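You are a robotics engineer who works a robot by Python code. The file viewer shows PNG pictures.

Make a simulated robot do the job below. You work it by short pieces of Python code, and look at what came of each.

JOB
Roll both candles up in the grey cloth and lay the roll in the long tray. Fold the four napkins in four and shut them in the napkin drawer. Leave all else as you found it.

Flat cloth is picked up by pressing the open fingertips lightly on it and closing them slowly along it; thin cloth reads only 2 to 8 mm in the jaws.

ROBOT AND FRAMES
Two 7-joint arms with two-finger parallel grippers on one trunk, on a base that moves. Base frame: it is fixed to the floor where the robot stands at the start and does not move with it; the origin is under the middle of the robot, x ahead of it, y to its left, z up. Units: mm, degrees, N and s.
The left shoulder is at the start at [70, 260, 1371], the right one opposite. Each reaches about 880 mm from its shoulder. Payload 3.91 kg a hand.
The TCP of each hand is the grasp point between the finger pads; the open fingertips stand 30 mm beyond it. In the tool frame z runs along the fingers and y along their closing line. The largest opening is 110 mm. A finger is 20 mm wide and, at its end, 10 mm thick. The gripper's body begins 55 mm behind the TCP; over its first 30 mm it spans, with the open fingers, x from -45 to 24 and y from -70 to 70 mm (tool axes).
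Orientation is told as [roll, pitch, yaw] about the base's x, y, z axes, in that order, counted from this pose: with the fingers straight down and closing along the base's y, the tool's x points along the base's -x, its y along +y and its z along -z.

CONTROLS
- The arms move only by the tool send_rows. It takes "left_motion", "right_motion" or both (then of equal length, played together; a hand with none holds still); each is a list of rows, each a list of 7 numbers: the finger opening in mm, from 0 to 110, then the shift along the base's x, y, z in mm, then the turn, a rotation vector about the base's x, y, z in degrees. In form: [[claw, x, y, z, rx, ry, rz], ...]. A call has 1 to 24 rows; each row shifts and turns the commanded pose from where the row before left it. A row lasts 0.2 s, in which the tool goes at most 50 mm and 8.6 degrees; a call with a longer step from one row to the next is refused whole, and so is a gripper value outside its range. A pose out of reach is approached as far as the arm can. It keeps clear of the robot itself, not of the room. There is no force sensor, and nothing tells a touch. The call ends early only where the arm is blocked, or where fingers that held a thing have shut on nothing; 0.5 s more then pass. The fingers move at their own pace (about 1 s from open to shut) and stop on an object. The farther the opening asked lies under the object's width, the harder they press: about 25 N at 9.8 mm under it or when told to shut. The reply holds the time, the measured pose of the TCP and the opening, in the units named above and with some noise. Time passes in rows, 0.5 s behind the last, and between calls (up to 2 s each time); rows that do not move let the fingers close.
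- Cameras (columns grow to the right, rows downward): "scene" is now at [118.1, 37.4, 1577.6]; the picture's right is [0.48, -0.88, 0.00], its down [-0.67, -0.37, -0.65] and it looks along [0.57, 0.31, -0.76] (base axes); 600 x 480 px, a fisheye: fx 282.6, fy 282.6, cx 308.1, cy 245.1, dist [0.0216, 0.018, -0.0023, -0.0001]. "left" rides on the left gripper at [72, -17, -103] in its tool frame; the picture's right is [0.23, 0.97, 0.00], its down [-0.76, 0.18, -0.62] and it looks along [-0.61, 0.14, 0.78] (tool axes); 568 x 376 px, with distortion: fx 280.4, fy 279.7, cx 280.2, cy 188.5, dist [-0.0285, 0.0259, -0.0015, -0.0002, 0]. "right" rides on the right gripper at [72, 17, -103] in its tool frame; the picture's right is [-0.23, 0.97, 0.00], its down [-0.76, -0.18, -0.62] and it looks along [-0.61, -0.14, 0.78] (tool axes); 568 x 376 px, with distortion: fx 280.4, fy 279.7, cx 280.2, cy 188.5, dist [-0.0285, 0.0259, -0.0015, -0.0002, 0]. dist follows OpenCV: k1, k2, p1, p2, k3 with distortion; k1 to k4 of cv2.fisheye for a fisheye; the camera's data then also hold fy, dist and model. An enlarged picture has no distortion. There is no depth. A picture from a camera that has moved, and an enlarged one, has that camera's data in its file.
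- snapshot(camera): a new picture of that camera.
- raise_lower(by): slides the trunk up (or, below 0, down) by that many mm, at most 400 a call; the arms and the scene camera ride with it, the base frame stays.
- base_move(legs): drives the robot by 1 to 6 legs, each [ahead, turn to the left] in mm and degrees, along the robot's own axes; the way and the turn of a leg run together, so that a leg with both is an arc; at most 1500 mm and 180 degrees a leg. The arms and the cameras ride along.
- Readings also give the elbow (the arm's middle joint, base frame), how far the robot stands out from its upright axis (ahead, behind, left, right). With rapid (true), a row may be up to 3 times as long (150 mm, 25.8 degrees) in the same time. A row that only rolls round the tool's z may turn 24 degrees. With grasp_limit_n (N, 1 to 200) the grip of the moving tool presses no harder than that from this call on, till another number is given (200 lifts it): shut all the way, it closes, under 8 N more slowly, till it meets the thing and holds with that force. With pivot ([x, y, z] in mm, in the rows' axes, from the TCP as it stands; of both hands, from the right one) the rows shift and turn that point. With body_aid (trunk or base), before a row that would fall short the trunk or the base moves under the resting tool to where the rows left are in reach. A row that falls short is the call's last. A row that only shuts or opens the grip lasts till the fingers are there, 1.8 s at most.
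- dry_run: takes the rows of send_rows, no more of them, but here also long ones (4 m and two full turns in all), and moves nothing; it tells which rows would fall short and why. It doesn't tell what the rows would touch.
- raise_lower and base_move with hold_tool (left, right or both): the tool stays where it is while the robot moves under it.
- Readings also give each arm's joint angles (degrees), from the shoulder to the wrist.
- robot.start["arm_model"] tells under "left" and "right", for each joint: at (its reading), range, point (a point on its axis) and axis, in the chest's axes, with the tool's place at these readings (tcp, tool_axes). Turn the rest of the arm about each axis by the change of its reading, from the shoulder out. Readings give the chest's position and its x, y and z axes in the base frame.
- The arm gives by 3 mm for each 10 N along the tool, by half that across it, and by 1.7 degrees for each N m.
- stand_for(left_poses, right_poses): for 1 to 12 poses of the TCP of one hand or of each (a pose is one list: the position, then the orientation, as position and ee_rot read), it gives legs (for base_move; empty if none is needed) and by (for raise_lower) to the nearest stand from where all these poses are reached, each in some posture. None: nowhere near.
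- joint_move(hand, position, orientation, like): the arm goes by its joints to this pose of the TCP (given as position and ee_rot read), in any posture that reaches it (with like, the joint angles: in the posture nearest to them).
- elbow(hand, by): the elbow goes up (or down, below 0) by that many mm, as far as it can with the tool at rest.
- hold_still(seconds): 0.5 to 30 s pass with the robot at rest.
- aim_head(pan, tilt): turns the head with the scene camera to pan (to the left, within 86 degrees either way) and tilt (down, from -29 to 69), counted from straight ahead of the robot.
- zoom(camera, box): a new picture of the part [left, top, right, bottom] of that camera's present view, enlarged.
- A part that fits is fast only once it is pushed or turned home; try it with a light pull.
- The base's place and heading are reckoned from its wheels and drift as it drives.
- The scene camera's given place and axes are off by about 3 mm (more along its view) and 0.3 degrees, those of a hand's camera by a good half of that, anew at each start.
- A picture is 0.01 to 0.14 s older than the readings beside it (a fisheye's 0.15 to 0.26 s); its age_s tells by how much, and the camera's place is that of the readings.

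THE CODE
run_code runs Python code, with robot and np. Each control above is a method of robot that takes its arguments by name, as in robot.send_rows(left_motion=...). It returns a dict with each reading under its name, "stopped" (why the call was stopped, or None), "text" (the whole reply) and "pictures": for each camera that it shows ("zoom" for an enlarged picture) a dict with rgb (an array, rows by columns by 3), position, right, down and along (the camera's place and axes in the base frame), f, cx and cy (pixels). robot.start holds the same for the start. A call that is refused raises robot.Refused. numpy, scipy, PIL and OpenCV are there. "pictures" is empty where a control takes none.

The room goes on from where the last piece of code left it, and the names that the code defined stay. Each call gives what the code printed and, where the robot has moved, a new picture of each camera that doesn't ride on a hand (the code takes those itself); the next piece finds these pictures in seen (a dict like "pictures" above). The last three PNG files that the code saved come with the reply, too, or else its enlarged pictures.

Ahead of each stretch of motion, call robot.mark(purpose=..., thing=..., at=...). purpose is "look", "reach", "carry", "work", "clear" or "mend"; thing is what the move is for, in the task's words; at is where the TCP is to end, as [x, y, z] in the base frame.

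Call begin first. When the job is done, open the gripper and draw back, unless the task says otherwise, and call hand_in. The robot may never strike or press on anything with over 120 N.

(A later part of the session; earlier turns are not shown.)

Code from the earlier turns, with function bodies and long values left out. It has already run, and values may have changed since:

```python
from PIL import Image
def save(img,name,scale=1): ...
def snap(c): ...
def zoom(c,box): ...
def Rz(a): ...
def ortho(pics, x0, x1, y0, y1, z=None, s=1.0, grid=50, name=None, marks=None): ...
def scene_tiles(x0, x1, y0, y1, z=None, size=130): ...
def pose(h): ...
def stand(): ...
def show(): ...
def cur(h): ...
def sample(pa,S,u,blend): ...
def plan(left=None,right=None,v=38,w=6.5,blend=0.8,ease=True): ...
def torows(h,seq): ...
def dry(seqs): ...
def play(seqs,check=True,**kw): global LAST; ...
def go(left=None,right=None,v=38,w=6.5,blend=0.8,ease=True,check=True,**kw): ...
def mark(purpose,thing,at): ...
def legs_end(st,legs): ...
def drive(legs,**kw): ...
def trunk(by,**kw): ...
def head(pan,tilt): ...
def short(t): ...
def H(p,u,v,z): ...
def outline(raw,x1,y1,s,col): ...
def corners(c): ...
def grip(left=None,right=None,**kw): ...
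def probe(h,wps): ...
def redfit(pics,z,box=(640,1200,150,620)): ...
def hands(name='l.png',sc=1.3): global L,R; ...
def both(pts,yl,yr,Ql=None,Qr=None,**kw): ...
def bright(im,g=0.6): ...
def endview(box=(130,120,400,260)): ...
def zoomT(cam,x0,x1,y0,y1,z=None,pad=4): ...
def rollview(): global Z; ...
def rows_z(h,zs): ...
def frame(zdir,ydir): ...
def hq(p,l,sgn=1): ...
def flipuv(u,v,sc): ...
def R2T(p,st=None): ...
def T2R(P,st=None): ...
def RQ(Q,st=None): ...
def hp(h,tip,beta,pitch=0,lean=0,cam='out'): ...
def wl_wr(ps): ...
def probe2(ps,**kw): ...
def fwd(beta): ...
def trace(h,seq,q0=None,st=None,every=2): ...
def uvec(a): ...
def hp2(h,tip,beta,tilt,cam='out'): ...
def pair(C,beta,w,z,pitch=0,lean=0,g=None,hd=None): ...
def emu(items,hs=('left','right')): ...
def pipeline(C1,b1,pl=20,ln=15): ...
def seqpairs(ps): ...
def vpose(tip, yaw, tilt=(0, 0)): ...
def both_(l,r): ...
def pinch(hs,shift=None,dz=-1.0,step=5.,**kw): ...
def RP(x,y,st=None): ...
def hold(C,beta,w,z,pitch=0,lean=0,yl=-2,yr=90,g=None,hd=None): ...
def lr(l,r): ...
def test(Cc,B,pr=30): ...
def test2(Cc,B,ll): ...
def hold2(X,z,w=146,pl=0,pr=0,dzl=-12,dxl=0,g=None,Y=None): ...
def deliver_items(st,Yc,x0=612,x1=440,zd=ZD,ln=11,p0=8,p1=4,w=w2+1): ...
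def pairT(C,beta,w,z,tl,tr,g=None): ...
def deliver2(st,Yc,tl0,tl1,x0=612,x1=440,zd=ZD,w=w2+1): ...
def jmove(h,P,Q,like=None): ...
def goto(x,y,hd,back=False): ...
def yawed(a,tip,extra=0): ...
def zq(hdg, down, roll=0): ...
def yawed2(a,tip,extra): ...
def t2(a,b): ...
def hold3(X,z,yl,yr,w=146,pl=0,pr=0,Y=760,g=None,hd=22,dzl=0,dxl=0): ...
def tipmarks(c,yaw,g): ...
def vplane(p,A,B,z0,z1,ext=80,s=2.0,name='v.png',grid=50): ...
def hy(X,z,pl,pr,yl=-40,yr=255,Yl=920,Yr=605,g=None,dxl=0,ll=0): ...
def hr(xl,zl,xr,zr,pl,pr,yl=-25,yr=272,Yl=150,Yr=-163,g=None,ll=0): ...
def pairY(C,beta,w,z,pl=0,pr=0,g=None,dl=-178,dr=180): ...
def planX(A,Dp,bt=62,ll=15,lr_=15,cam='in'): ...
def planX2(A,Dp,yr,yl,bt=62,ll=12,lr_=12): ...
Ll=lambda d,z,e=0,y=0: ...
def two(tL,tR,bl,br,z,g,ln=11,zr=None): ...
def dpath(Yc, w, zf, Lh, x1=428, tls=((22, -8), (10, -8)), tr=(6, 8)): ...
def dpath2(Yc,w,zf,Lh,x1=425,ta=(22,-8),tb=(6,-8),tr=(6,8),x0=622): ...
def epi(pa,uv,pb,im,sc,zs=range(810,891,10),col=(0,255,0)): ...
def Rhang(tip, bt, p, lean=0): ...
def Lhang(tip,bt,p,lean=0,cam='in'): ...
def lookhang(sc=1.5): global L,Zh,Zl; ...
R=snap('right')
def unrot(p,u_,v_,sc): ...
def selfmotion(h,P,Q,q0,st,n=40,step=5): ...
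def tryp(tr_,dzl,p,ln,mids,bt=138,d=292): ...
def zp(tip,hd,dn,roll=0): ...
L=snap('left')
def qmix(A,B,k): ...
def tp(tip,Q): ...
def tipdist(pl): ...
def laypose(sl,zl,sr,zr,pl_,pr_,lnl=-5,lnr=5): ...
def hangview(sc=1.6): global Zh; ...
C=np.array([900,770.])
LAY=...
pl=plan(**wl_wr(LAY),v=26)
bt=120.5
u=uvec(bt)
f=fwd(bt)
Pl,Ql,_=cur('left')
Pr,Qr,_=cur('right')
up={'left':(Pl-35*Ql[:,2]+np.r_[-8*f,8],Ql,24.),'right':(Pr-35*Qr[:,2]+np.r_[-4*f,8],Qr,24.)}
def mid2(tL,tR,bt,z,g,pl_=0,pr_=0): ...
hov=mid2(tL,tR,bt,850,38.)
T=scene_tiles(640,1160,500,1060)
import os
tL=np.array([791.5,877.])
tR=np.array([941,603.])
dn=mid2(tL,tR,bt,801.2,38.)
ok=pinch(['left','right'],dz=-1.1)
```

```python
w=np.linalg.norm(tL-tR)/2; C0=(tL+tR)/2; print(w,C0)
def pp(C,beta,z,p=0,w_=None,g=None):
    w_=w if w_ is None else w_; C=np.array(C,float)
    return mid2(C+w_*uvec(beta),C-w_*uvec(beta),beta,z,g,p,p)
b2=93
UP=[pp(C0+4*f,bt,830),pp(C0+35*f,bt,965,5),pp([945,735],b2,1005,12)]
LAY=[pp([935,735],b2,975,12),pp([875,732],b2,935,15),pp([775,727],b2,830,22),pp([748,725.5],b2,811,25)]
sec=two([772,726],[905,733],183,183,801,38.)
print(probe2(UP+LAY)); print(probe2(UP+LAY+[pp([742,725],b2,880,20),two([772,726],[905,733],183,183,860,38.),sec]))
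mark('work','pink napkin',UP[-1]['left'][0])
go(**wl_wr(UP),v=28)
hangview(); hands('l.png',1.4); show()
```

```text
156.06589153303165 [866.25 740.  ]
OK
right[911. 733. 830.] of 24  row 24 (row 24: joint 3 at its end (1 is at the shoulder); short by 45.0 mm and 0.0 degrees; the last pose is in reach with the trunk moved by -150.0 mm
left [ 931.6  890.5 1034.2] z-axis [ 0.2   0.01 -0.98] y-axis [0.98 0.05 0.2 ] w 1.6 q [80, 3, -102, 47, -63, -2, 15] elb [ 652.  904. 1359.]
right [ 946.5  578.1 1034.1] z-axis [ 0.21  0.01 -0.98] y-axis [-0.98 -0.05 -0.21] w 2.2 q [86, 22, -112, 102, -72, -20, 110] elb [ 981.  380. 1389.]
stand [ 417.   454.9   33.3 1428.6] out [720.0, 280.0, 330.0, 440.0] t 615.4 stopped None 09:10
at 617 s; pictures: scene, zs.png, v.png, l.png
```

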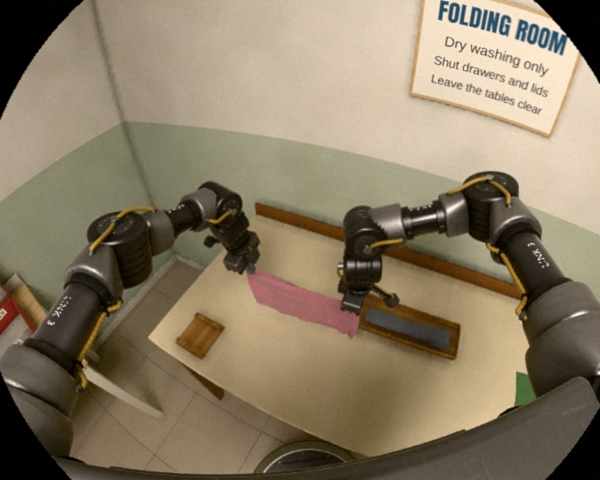

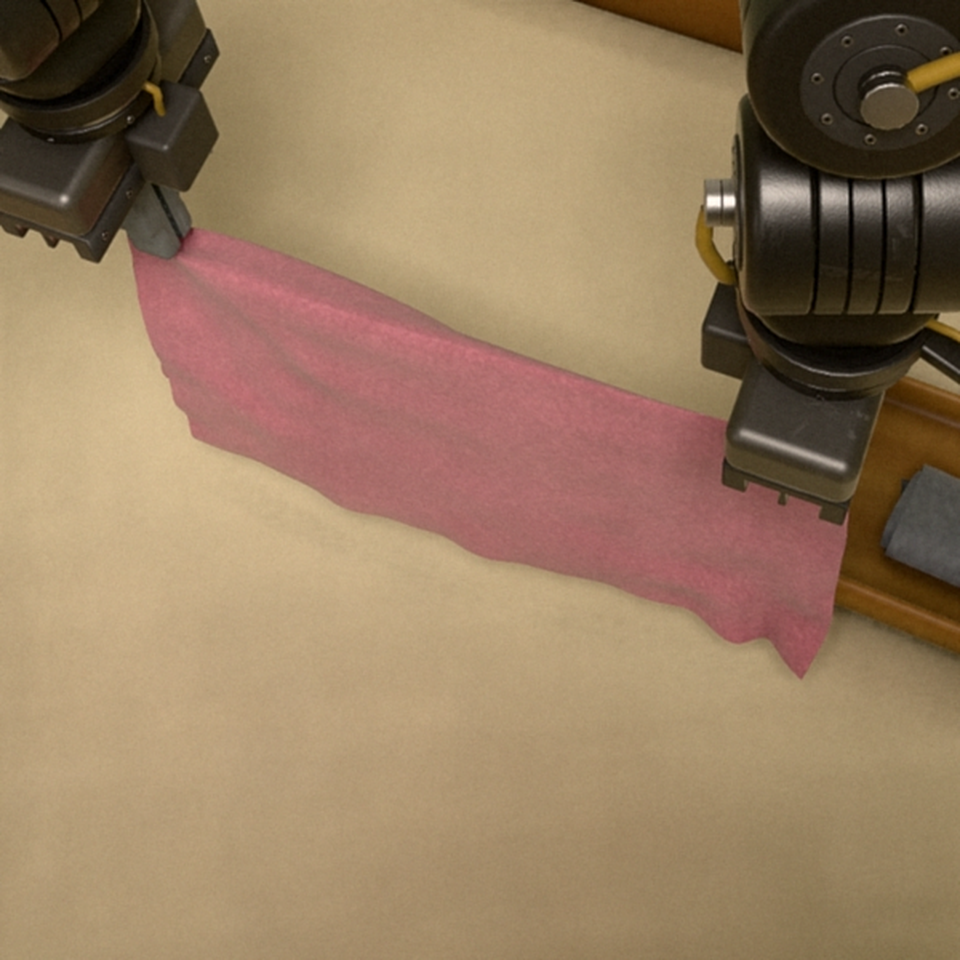

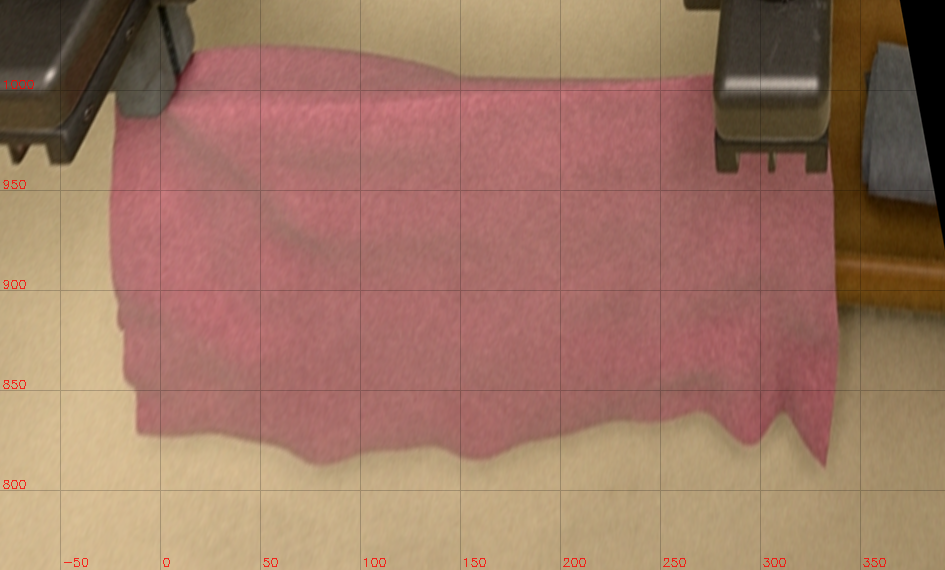

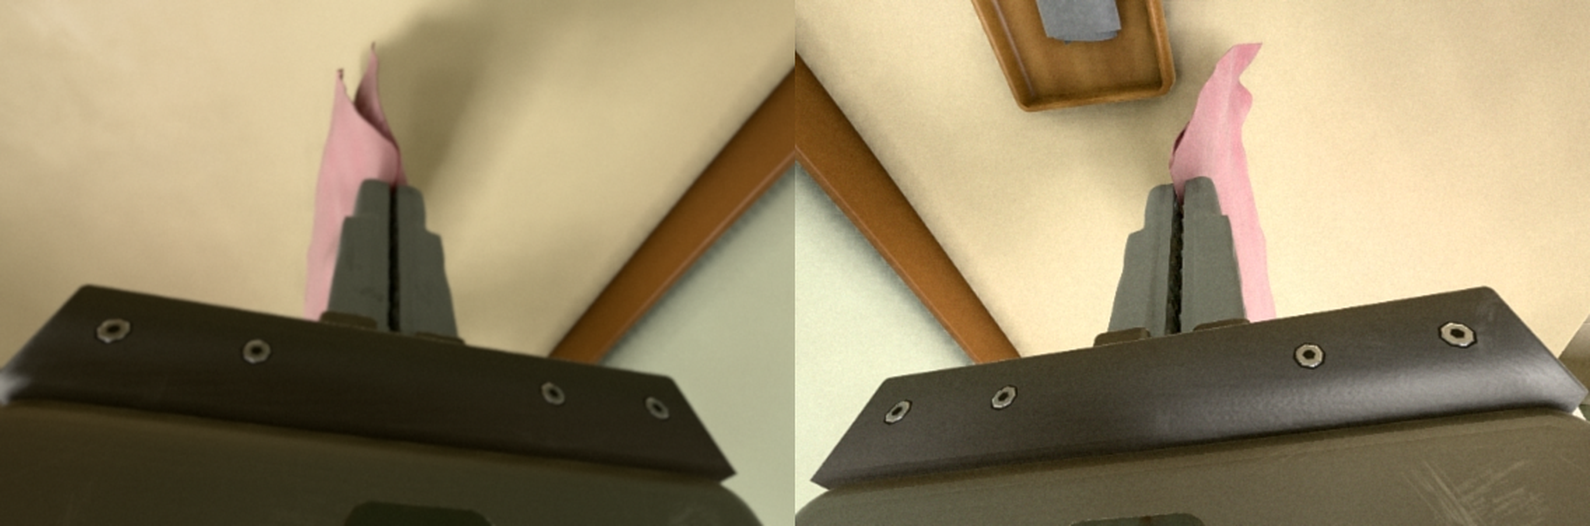

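```python
LAY=[pp([925,734],b2,974,12),pp([860,731],b2,941,15),pp([765,726],b2,836,22),pp([733,724.5],b2,811,25)]
print(probe2(LAY))
mark('work','pink napkin',LAY[-1]['left'][0])
go(**wl_wr(LAY),v=26)
T=scene_tiles(660,980,500,950); ortho(T,640,1000,500,950,s=2,name='o.png'); hands('l.png',1.4); show()
```

```text
OK
left [712.4 880.4 838.1] z-axis [ 0.42  0.02 -0.91] y-axis [0.91 0.05 0.42] w 1.6 q [55, 33, -111, 87, -19, -33, 5] elb [ 455. 1008. 1226.]
right [727.7 567.9 838.4] z-axis [ 0.42  0.03 -0.91] y-axis [-0.91 -0.05 -0.42] w 2.2 q [55, -9, -131, 88, -78, -50, 146] elb [ 817.  506. 1202.]
stand [ 417.2  454.9   33.3 1428.3] out [520.0, 280.0, 520.0, 330.0] t 620.1 stopped None 09:12
at 620 s; pictures: scene, o.png, l.png
```

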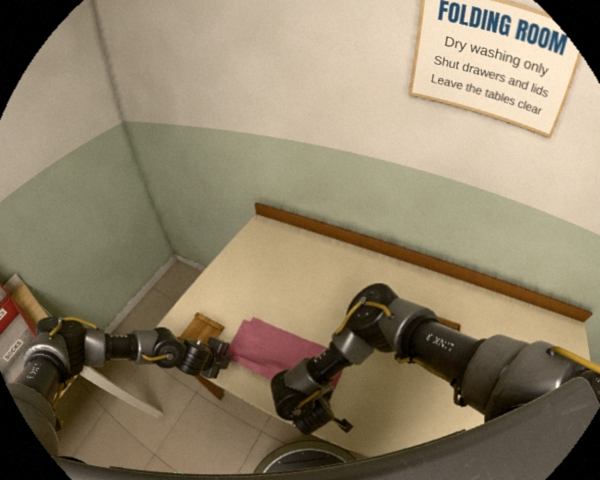

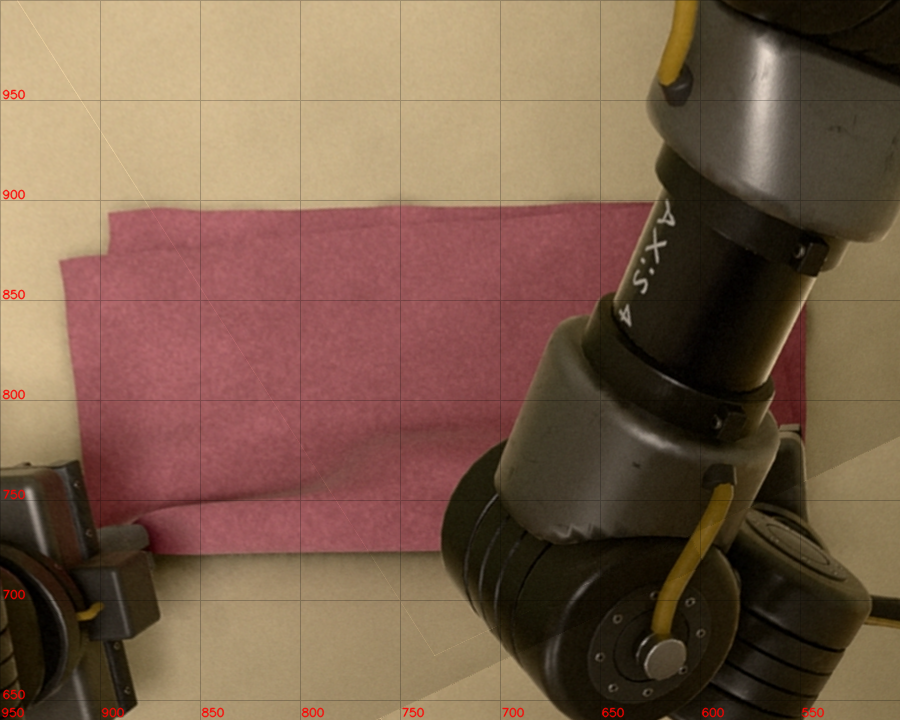

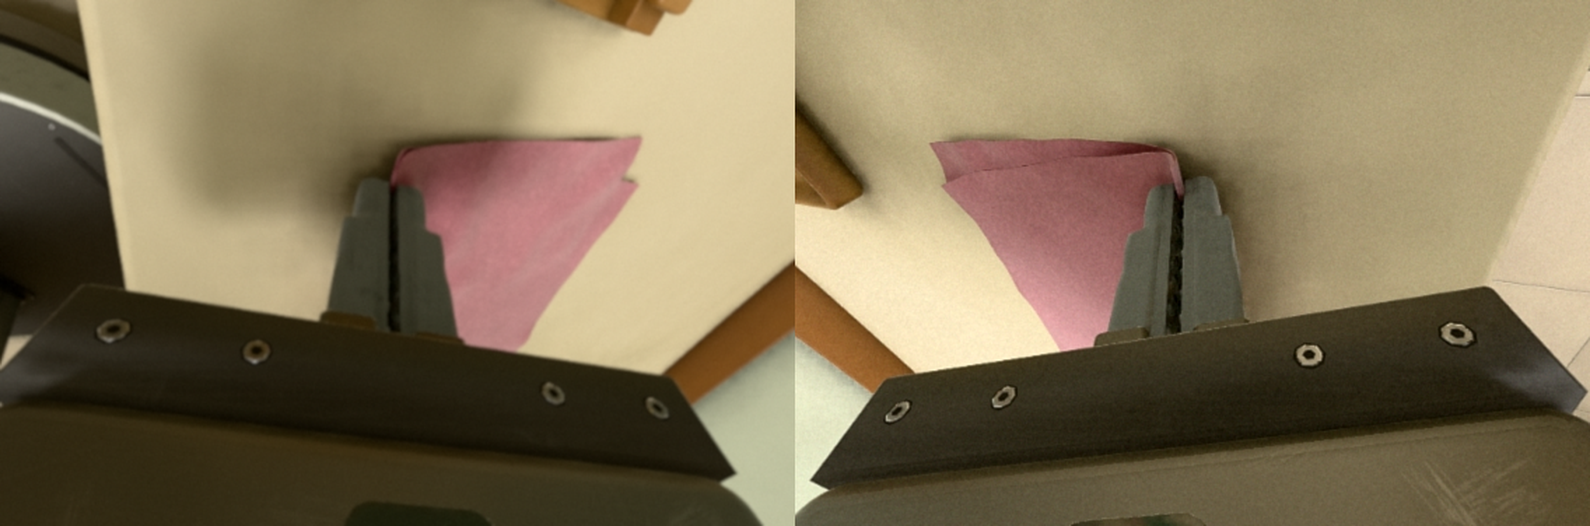

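```python
Pl,Ql,_=cur('left'); Pr,Qr,_=cur('right')
up={'left':(Pl-32*Ql[:,2]+np.r_[-8,0,8],Ql,22.),'right':(Pr-32*Qr[:,2]+np.r_[-8,0,8],Qr,22.)}
tL2=[739,729]; tR2=[883,730]
hi=two(tL2,tR2,180,180,965,38.)
st=stand(); stL=(st[0],st[1],st[2],st[3]-110)
print(probe2([up,hi]))
print(emu([(st,up),(st,hi),(stL,two(tL2,tR2,180,180,855,38.)),(stL,two(tL2,tR2,180,180,801,38.)),(stL,two([790,760],[920,700],155,155,1010,38.))]))
print(emu([(st,up),(st,hi),(stL,two(tL2,tR2,180,180,855,38.)),(stL,two(tL2,tR2,180,180,801,38.)),(stL,pair([880,700],158,72,1010,0,11))]))
```

```text
OK
every row is in reach
every row is in reach
at 620 s; pictures: scene
```

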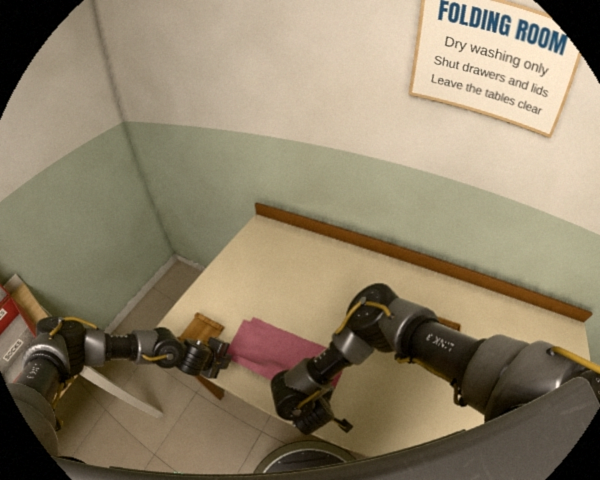

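```python
mark('clear','pink napkin',up['left'][0])
grip(left=16.,right=16.)
go(**wl_wr([up]),v=30)
T=scene_tiles(660,980,500,950)
mark('reach','pink napkin',two(tL2,tR2,180,180,801,38.)['left'][0])
go(**wl_wr([hi]),v=38,w=8)
T1=scene_tiles(660,980,500,950); hands('l0.png',1.4); L0,R0=L,R
trunk(-110)
ortho(T1,640,1000,500,950,s=2,name='o.png')
hands('l.png',1.4)
mk=tipmarks(tL2,180,38)+tipmarks(tR2,180,38)
ortho(L,680,920,600,860,s=2.6,name='a.png',grid=20,marks=mk); ortho(R,680,920,600,860,s=2.6,name='b.png',grid=20,marks=mk)
save(np.hstack([np.array(Image.open('a.png')),np.array(Image.open('b.png'))]),'ab.png'); os.remove('a.png'); os.remove('b.png'); os.remove('l0.png'); show()
```

```text
left [733.3 728.9 885.2] z-axis [ 0.19 -0.   -0.98] y-axis [ 0.  1. -0.] w 38.9 q [72, 12, -103, 108, -74, -32, 150] elb [ 604.  946. 1194.]
right [886.8 729.2 885. ] z-axis [-0.19  0.   -0.98] y-axis [-0. -1.  0.] w 37.2 q [86, -4, -128, 63, -51, 23, 17] elb [ 901.  523. 1273.]
stand [ 416.4  454.8   33.3 1317.4] out [640.0, 280.0, 370.0, 320.0] t 627.6 stopped None 09:14
at 628 s; pictures: scene, o.png, l.png, ab.png
```

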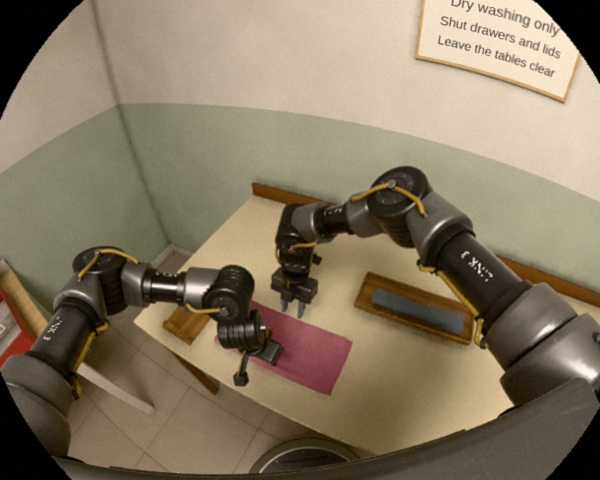

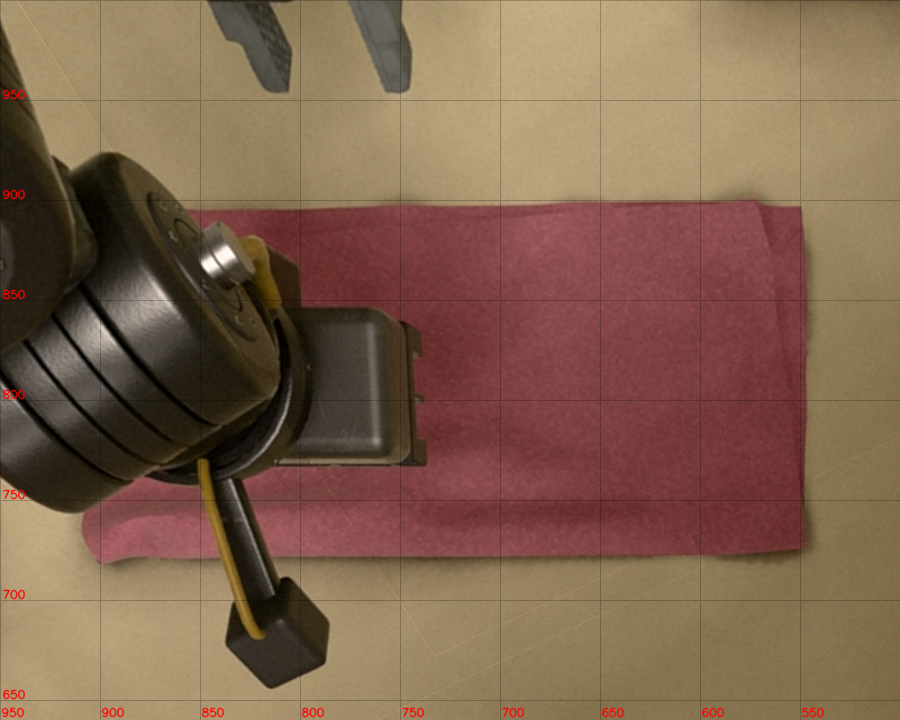

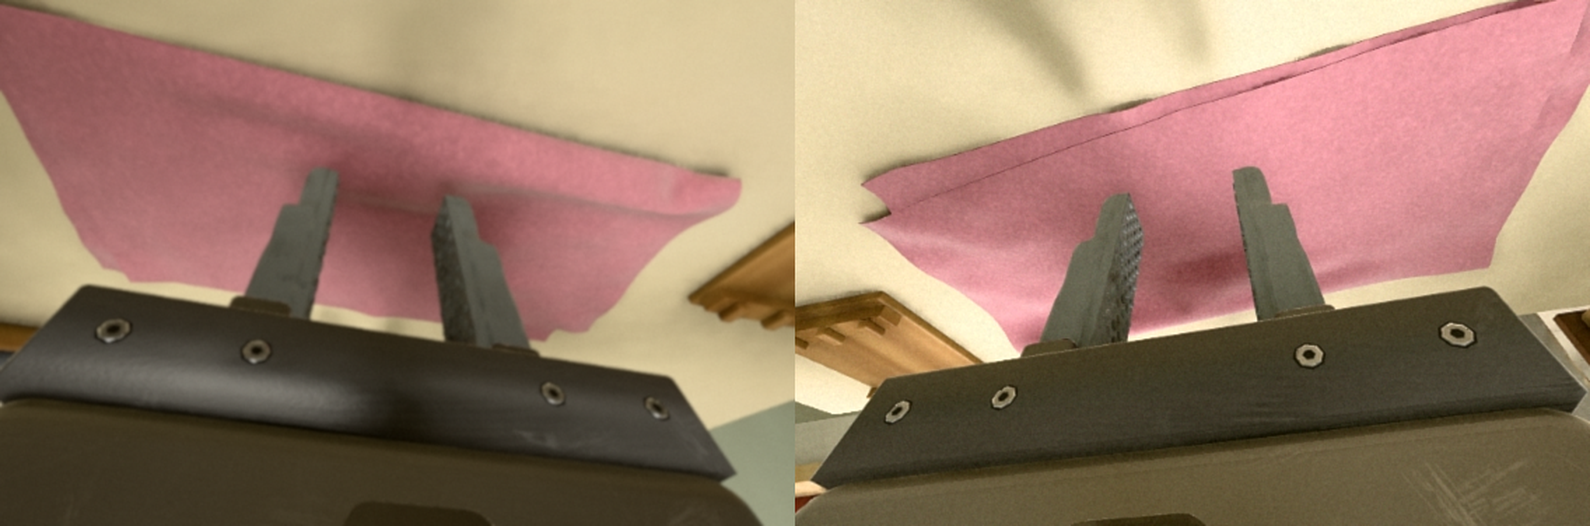

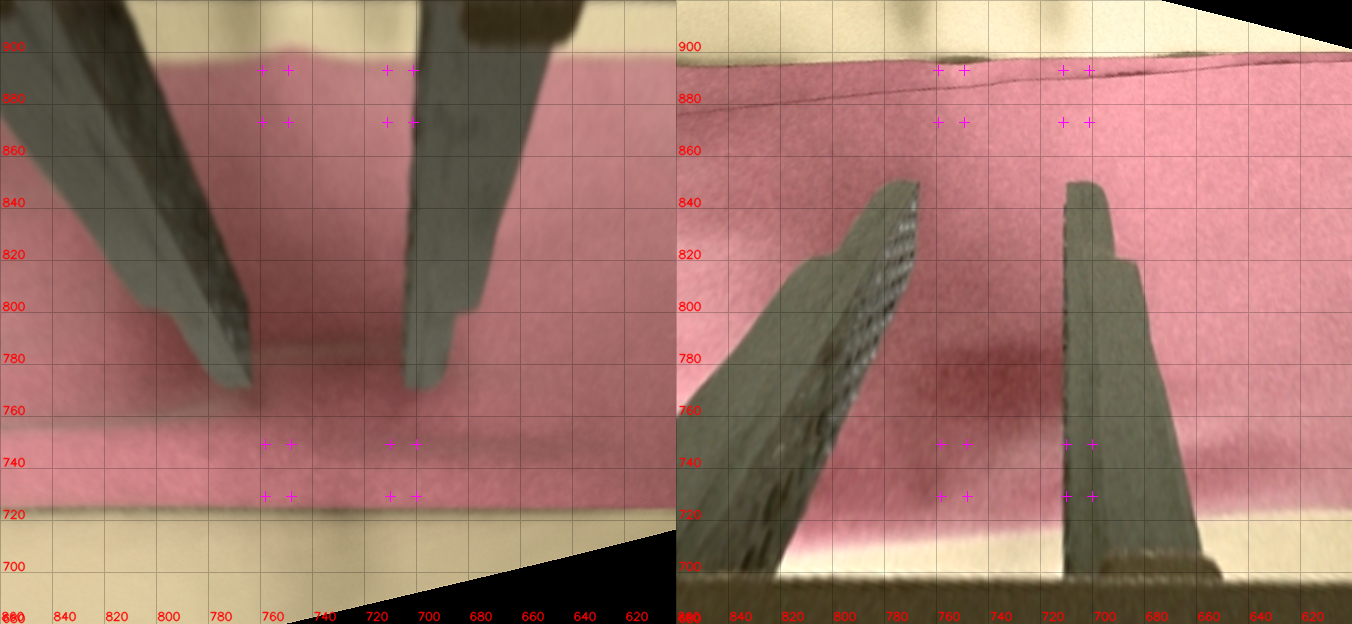

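```python
tL2=[740,727]; tR2=[884,733]
dn=two(tL2,tR2,182,182,802.4,38.)
go(**wl_wr([dn]),v=22)
print({h:(pose(h)[0]-cur(h)[0]).round(1) for h in('left','right')})
R=snap('right'); ortho(R,840,920,670,790,s=6,name='b.png',grid=10,marks=tipmarks(tR2,182,38))
```

```text
{'left': array([-0.5,  0.1,  1. ]), 'right': array([0. , 0.6, 0.8])}
at 629 s; pictures: scene, b.png
```

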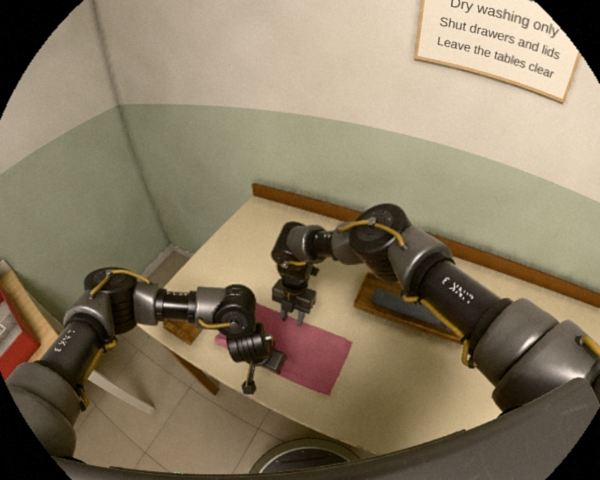

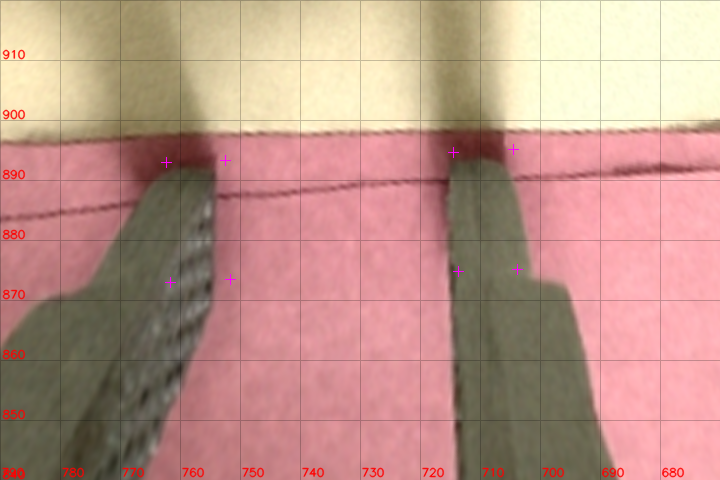

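```python
ok=pinch(['left','right'],dz=-1.2)
Za=zoom('left',[190,50,370,190]); Zb=zoom('right',[190,50,370,190]); save(np.hstack([Za['rgb'],Zb['rgb']]),'l.png',1.4); print(ok)
```

```text
right off by [0.  0.1 3.9]
{'left': (2.5, [-0.1, -1.1, 2.1]), 'right': (3.9, [0.0, 0.1, 3.9])}
True
at 637 s; pictures: scene, l.png
```

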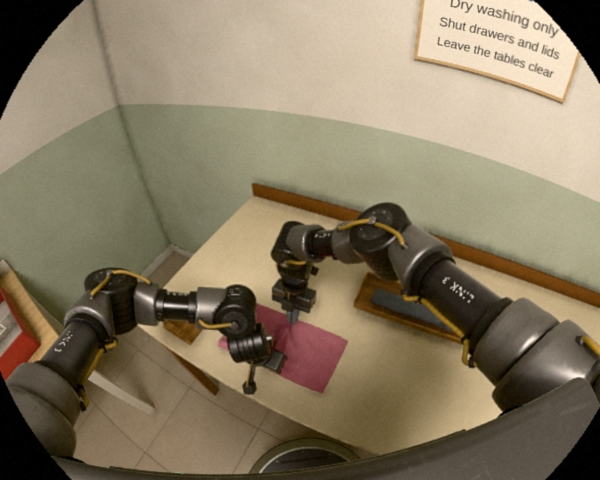

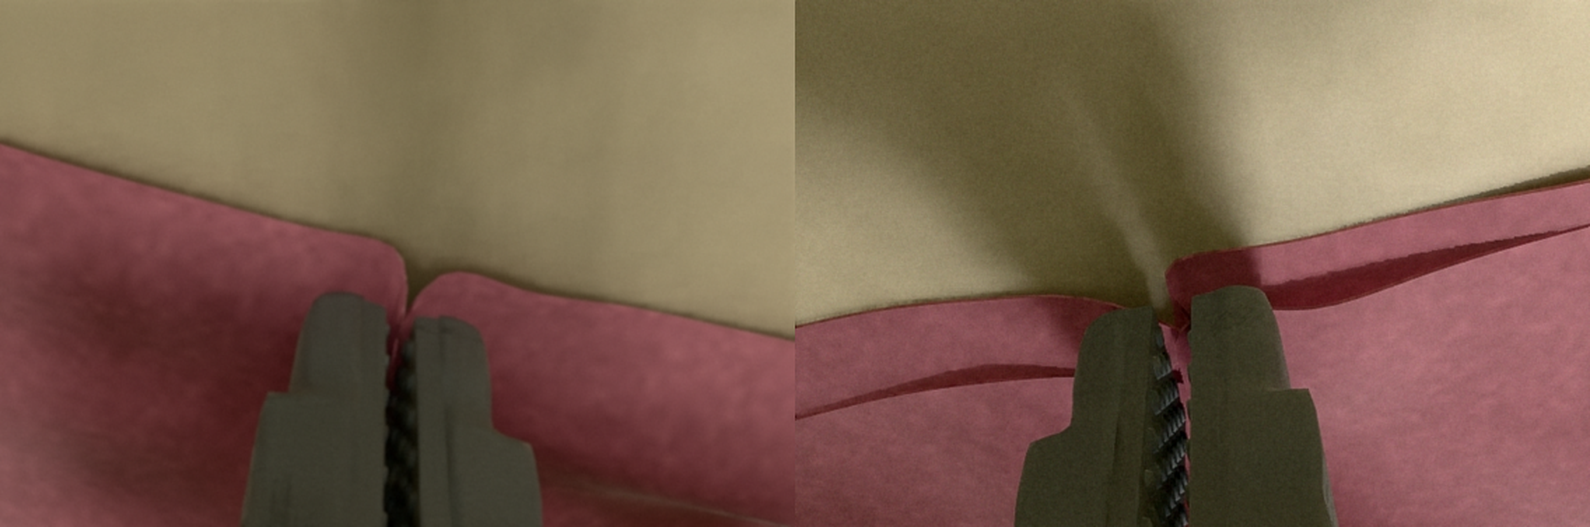

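```python
w=np.linalg.norm(np.array(tL2)-np.array(tR2))/2; print(w)
st=stand(); stD=(235,410,-39,st[3])
def toHere(p,stFrom,stTo):
    return {h:(R2T(T2R(v[0],stFrom),stTo),Rz(np.radians(stTo[2]-stFrom[2]))@v[1],v[2]) for h,v in p.items()}
Yc=95
D0=pairT([596,Yc],90,w,1018,(22,-8),(6,8))
top=toHere(D0,stD,st)
m1=two(tL2,tR2,182,182,900,None)
print(top['left'][0].round(),top['right'][0].round(),probe2([m1,top]))
for dz in(-100,-135):
    s2=(235,410,-39,st[3]+dz)
    print(dz,emu([(st,m1),(st,top)]+[(s2,p) for p in dpath2(Yc,w,695,Lh=168,x0=616)]))
mark('work','pink napkin',top['left'][0])
pl=plan(**wl_wr([m1,top]),v=26); print(tipdist(pl)); play(pl)
hangview(); hands('l.png',1.4); show()
```

```text
72.06247289678588
[ 749.  715. 1046.] [ 897.  676. 1048.] OK
-100 every row is in reach
-135 every row is in reach
[144, 144, 144, 144, 143, 142, 142, 142, 143, 144]
left [ 748.7  714.4 1044.7] z-axis [ 0.24  0.32 -0.92] y-axis [0.27 0.88 0.38] w 1.8 q [111, -12, -118, 121, -72, -11, 168] elb [ 679.  813. 1433.]
right [ 897.3  676.  1046.8] z-axis [-0.1   0.14 -0.99] y-axis [-0.3  -0.95 -0.1 ] w 1.8 q [98, 16, -106, 97, -66, 8, 42] elb [ 969.  412. 1363.]
stand [ 416.7  455.    33.3 1317.7] out [580.0, 280.0, 330.0, 400.0] t 639.4 stopped None 09:16
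at 641 s; pictures: scene, zs.png, v.png, l.png
```

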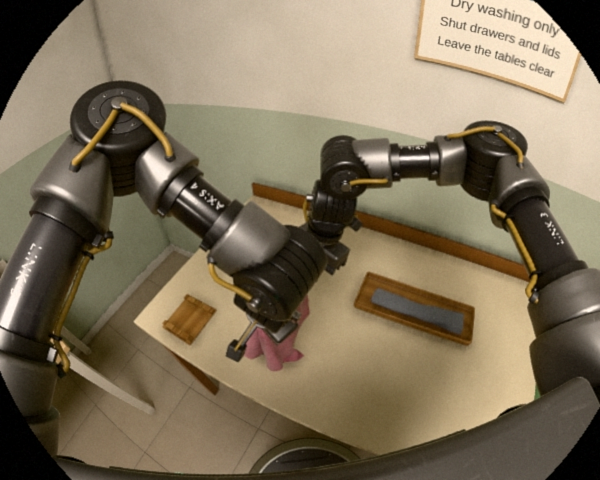

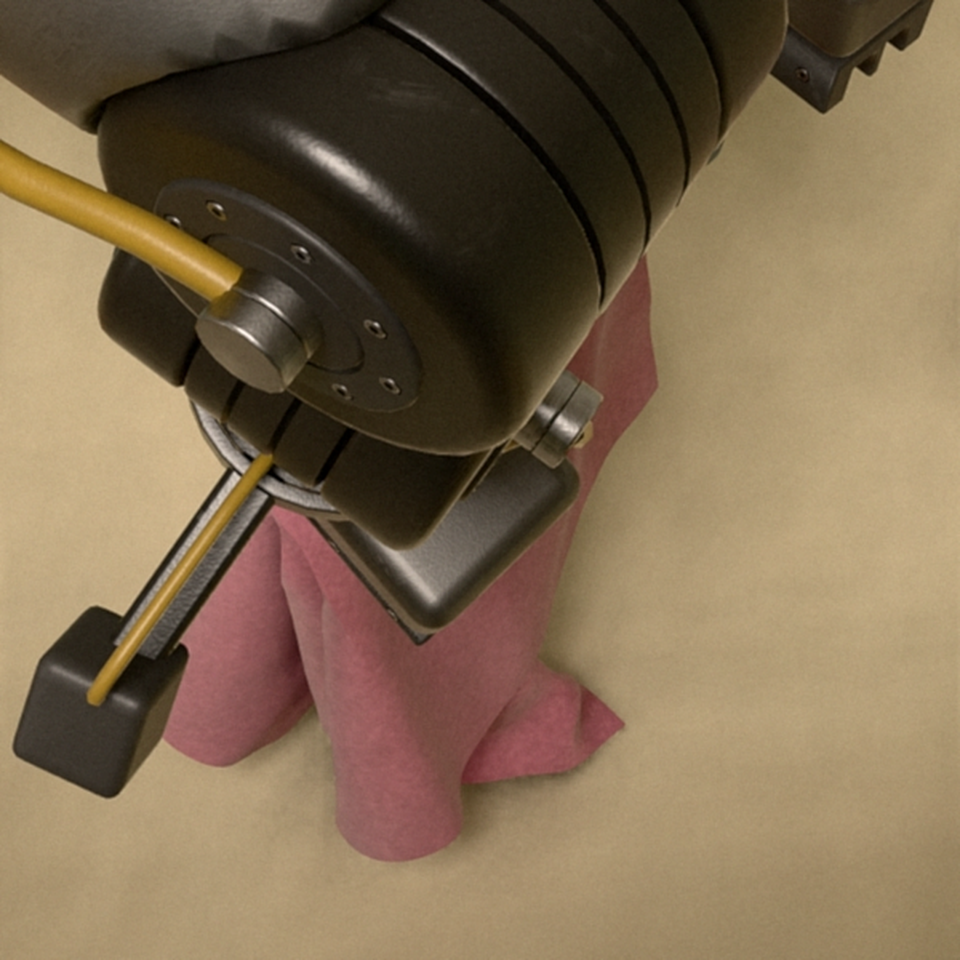

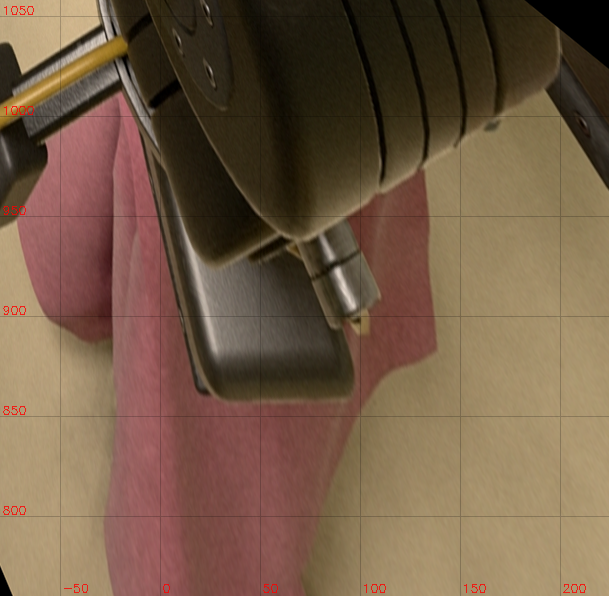

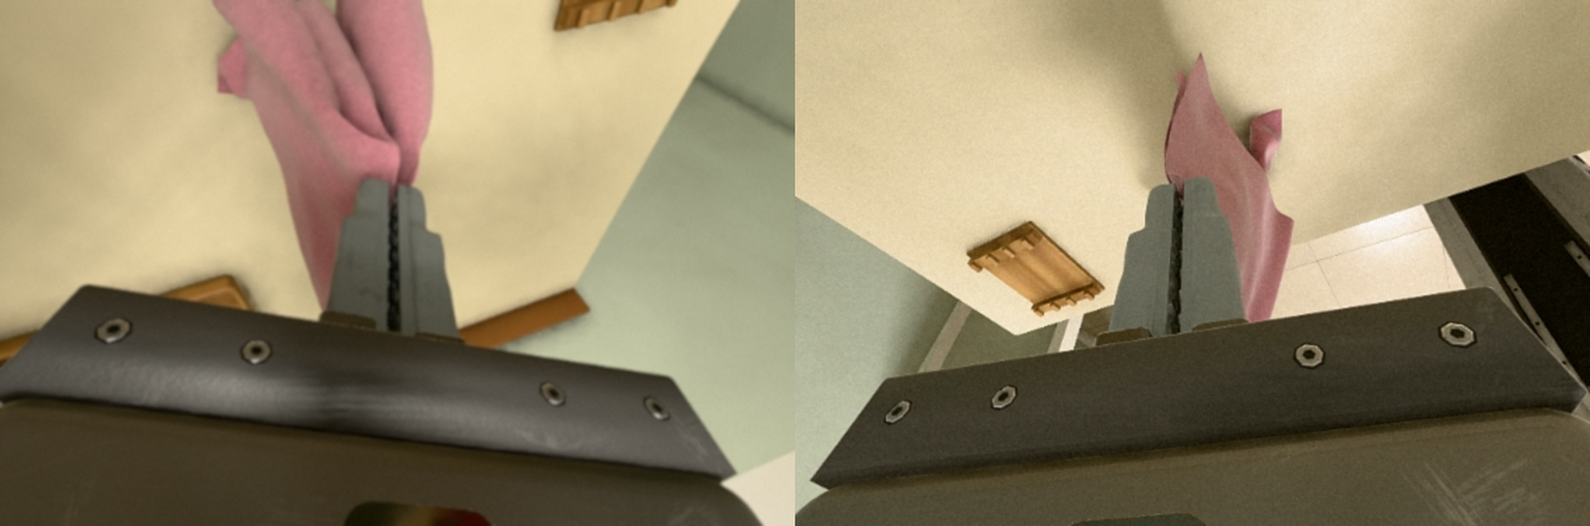

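```python
b3=165; d=uvec(b3-90); C1=np.array([772,562.])
def pr3(s,z,b=b3,p=0): 
    C=C1+s*d; uu=uvec(b)
    return pairT(C,b,72,z,-11*uu-p*d,11*uu-p*d)
R1=[pr3(40,1030),pr3(0,1000),pr3(15,968),pr3(70,935),pr3(170,830),pr3(195,809)]
print(probe2(R1)); print([ (p['left'][0].round().tolist(),p['right'][0].round().tolist()) for p in R1])
Za=zoom('right',[200,10,400,150]); Zb=zoom('left',[130,0,350,160]); save(np.vstack([Za['rgb'],Zb['rgb']]),'l.png',1.4)
```

```text
left[ 710.  626. 1055.] of 14 row 4, 5 (row 4: joint 5, 7 at its end (1 is at the shoulder); short by 10.0 mm and 2.0 degrees; another posture of the arm reaches the last pose
[([707.0, 621.0, 1059.0], [857.0, 581.0, 1059.0]), ([697.0, 582.0, 1029.0], [847.0, 542.0, 1029.0]), ([701.0, 597.0, 997.0], [851.0, 556.0, 997.0]), ([715.0, 650.0, 964.0], [865.0, 609.0, 964.0]), ([741.0, 746.0, 859.0], [891.0, 706.0, 859.0]), ([747.0, 770.0, 838.0], [898.0, 730.0, 838.0])]
at 641 s; pictures: scene, l.png
```

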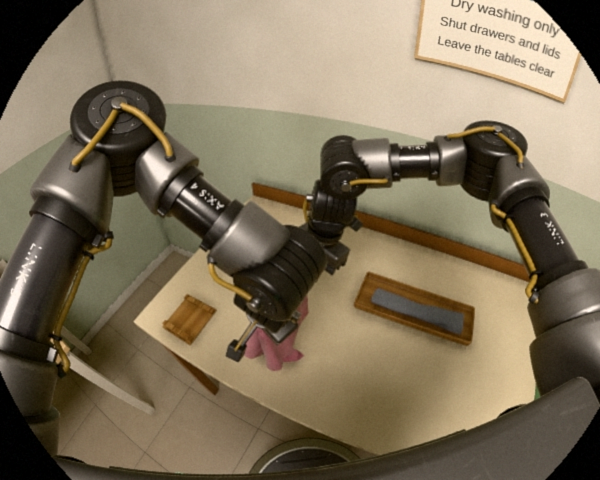

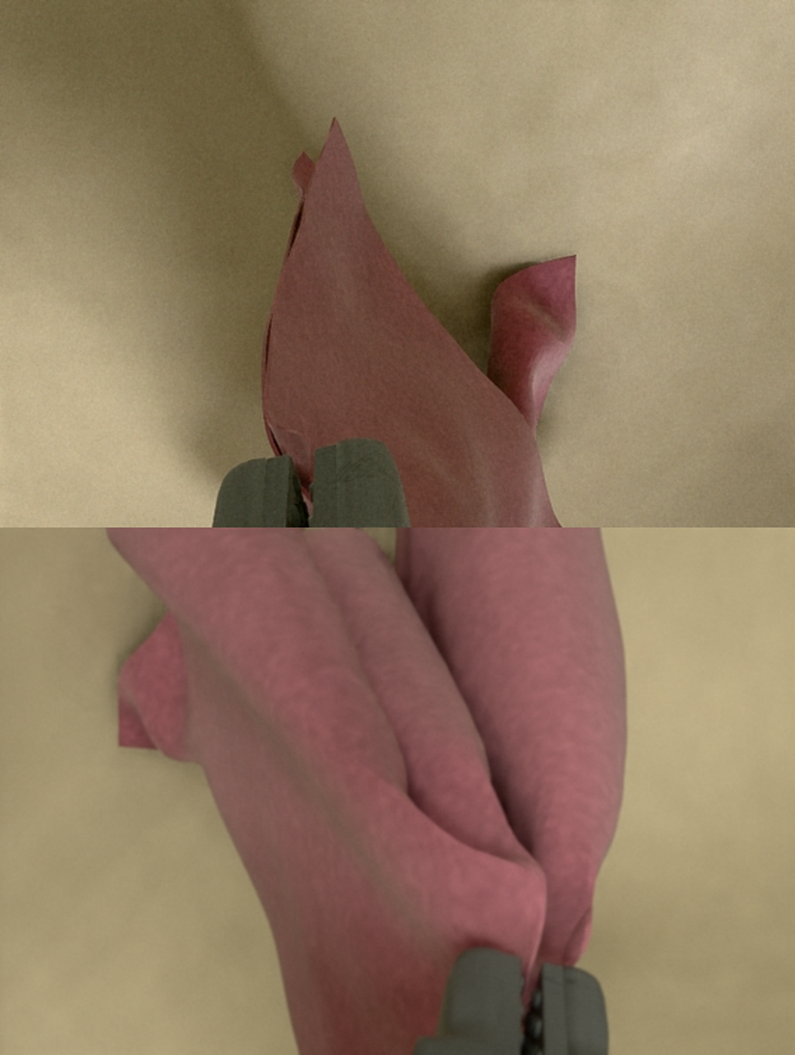

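```python
show()
def mkR1(b0,b1,Cs,Ce,pl0):
    Cs=np.array(Cs,float); Ce=np.array(Ce,float); out=[]
    for k,z in((0,995),(.08,968),(.36,935),(.87,830),(1,809)):
        b=b0+(b1-b0)*k; uu=uvec(b); dd=uvec(b-90); C=Cs+(Ce-Cs)*k
        out.append(pairT(C,b,72,z,-11*uu+pl0*(1-k)*dd,11*uu))
    return out
for b0,b1,Cs,Ce,pl0 in [(158,160,(765,570),(833,753),20),(155,158,(765,565),(840,745),15),(150,155,(760,575),(848,748),15),(160,162,(785,555),(845,740),20),(155,160,(780,560),(850,742),10)]:
    print(b0,b1,Cs,Ce,probe2(mkR1(b0,b1,Cs,Ce,pl0)))
```

```text
left [ 748.7  714.4 1044.7] z-axis [ 0.24  0.32 -0.92] y-axis [0.27 0.88 0.38] w 1.8 q [111, -12, -118, 121, -72, -11, 168] elb [ 679.  813. 1433.]
right [ 897.3  676.  1046.8] z-axis [-0.1   0.14 -0.99] y-axis [-0.3  -0.95 -0.1 ] w 1.8 q [98, 16, -106, 97, -66, 8, 42] elb [ 969.  412. 1363.]
stand [ 416.7  455.    33.3 1317.7] out [580.0, 280.0, 330.0, 400.0] t 639.4 stopped None 10:02
158 160 (765, 570) (833, 753) left[ 728.  670. 1037.] of 13 row 2, 3, 4 (row 2: joint 5, 7 at its end (1 is at the shoulder); short by 13.0 mm and 1.0 degrees; another posture of the arm reaches the last pose
155 158 (765, 565) (840, 745) left[ 716.  644. 1033.] of 13 row 3, 4 (row 3: joint 5, 7 at its end (1 is at the shoulder); short by 23.0 mm and 1.0 degrees; another posture of the arm reaches the last pose
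150 155 (760, 575) (848, 748) left[ 701.  628. 1028.] of 13 row 4 (row 4: joint 5, 7 at its end (1 is at the shoulder); short by 21.0 mm and 2.0 degrees; another posture of the arm reaches the last pose
160 162 (785, 555) (845, 740) left[ 735.  665. 1038.] of 13 row 2, 3, 4, 5 (row 2: joint 5, 7 at its end (1 is at the shoulder); short by 11.0 mm and 0.0 degrees; another posture of the arm reaches the last pose
155 160 (780, 560) (850, 742) OK
at 641 s; pictures: scene
```

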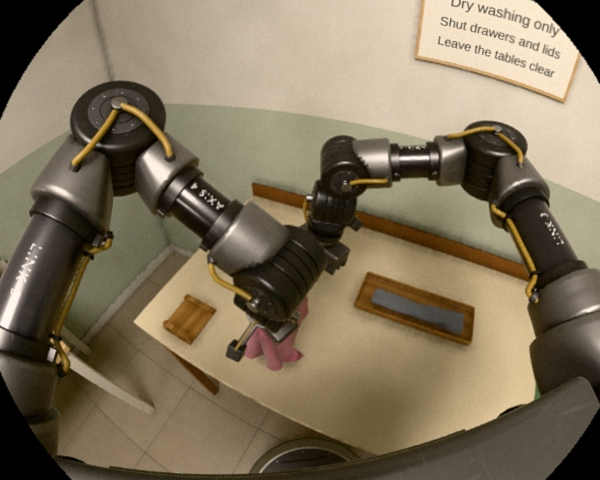

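```python
R1=mkR1(155,160,(780,560),(850,742),10)
mark('mend','pink napkin',R1[-1]['right'][0])
pl=plan(**wl_wr(R1),v=28,blend=.6); print(tipdist(pl)); play(pl)
T=scene_tiles(640,980,450,850); ortho(T,620,1000,420,860,s=2,name='o.png'); hands('l.png',1.4); show()
```

```text
[144, 144, 144, 144, 144, 144, 144, 144, 144, 144, 144, 144, 144, 144, 144, 144, 144]
left [776.4 767.8 838.4] z-axis [ 0.18 -0.06 -0.98] y-axis [0.34 0.94 0.01] w 1.9 q [78, 11, -120, 93, -48, -18, 116] elb [ 615.  948. 1225.]
right [923.3 715.5 839.7] z-axis [-0.17  0.07 -0.98] y-axis [-0.34 -0.94 -0.  ] w 1.8 q [77, 0, -119, 53, -55, 16, 22] elb [ 908.  498. 1218.]
stand [ 415.7  454.    33.3 1317.8] out [640.0, 280.0, 380.0, 330.0] t 644.7 stopped None 10:06
at 645 s; pictures: scene, o.png, l.png
```

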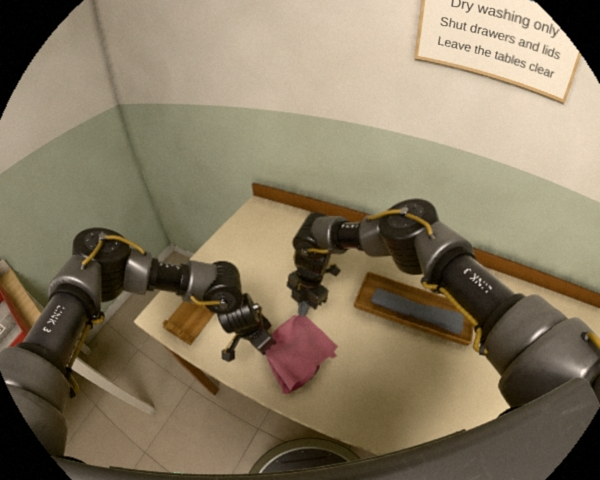

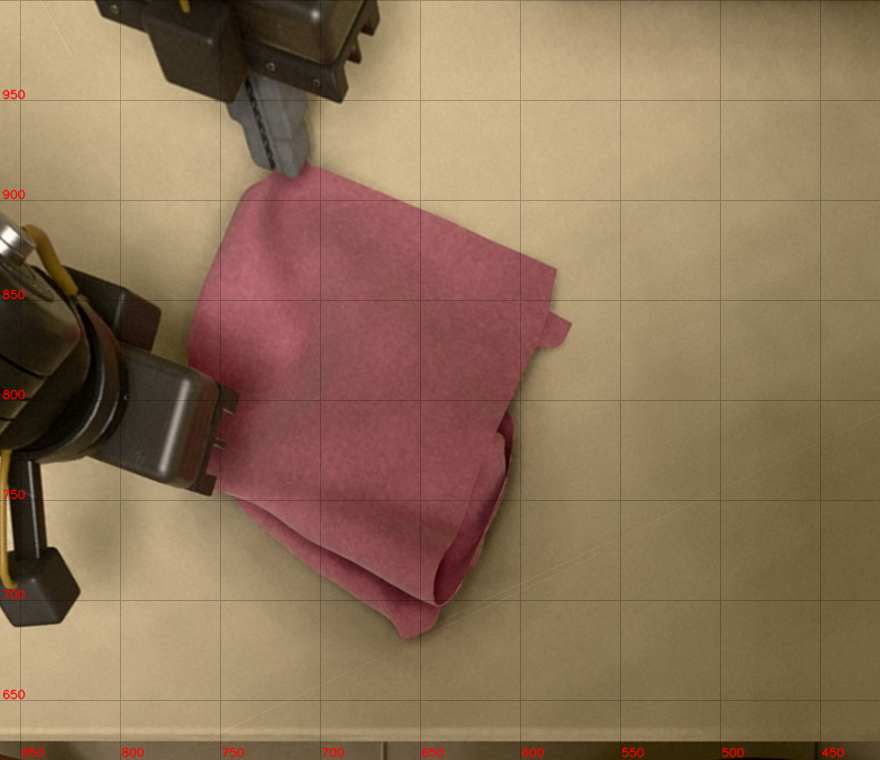

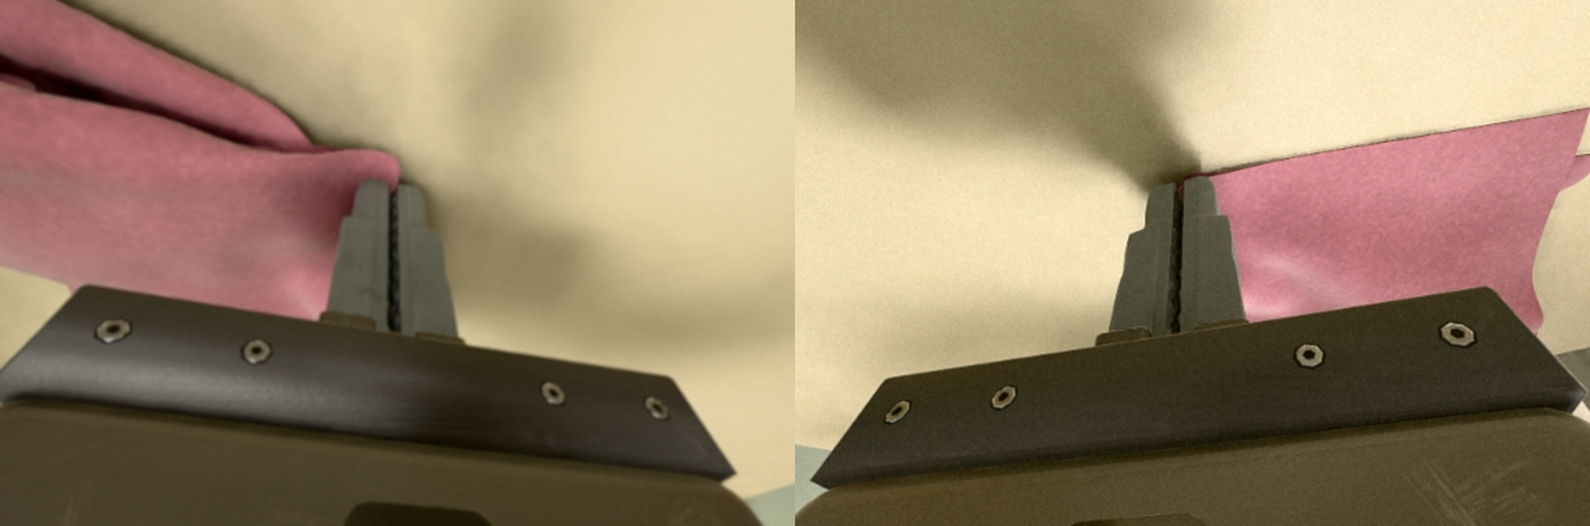

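```python
Z1=zoomT('scene',780,890,550,650); save(bright(Z1['rgb'],.8),'z1.png',1.5)
Z2=zoom('right',[450,50,568,190]); save(Z2['rgb'],'z2.png',2)
ortho([Z1],760,900,540,680,s=6,grid=10,name='o.png')
```

```text
at 645 s; pictures: z1.png, z2.png, o.png
```

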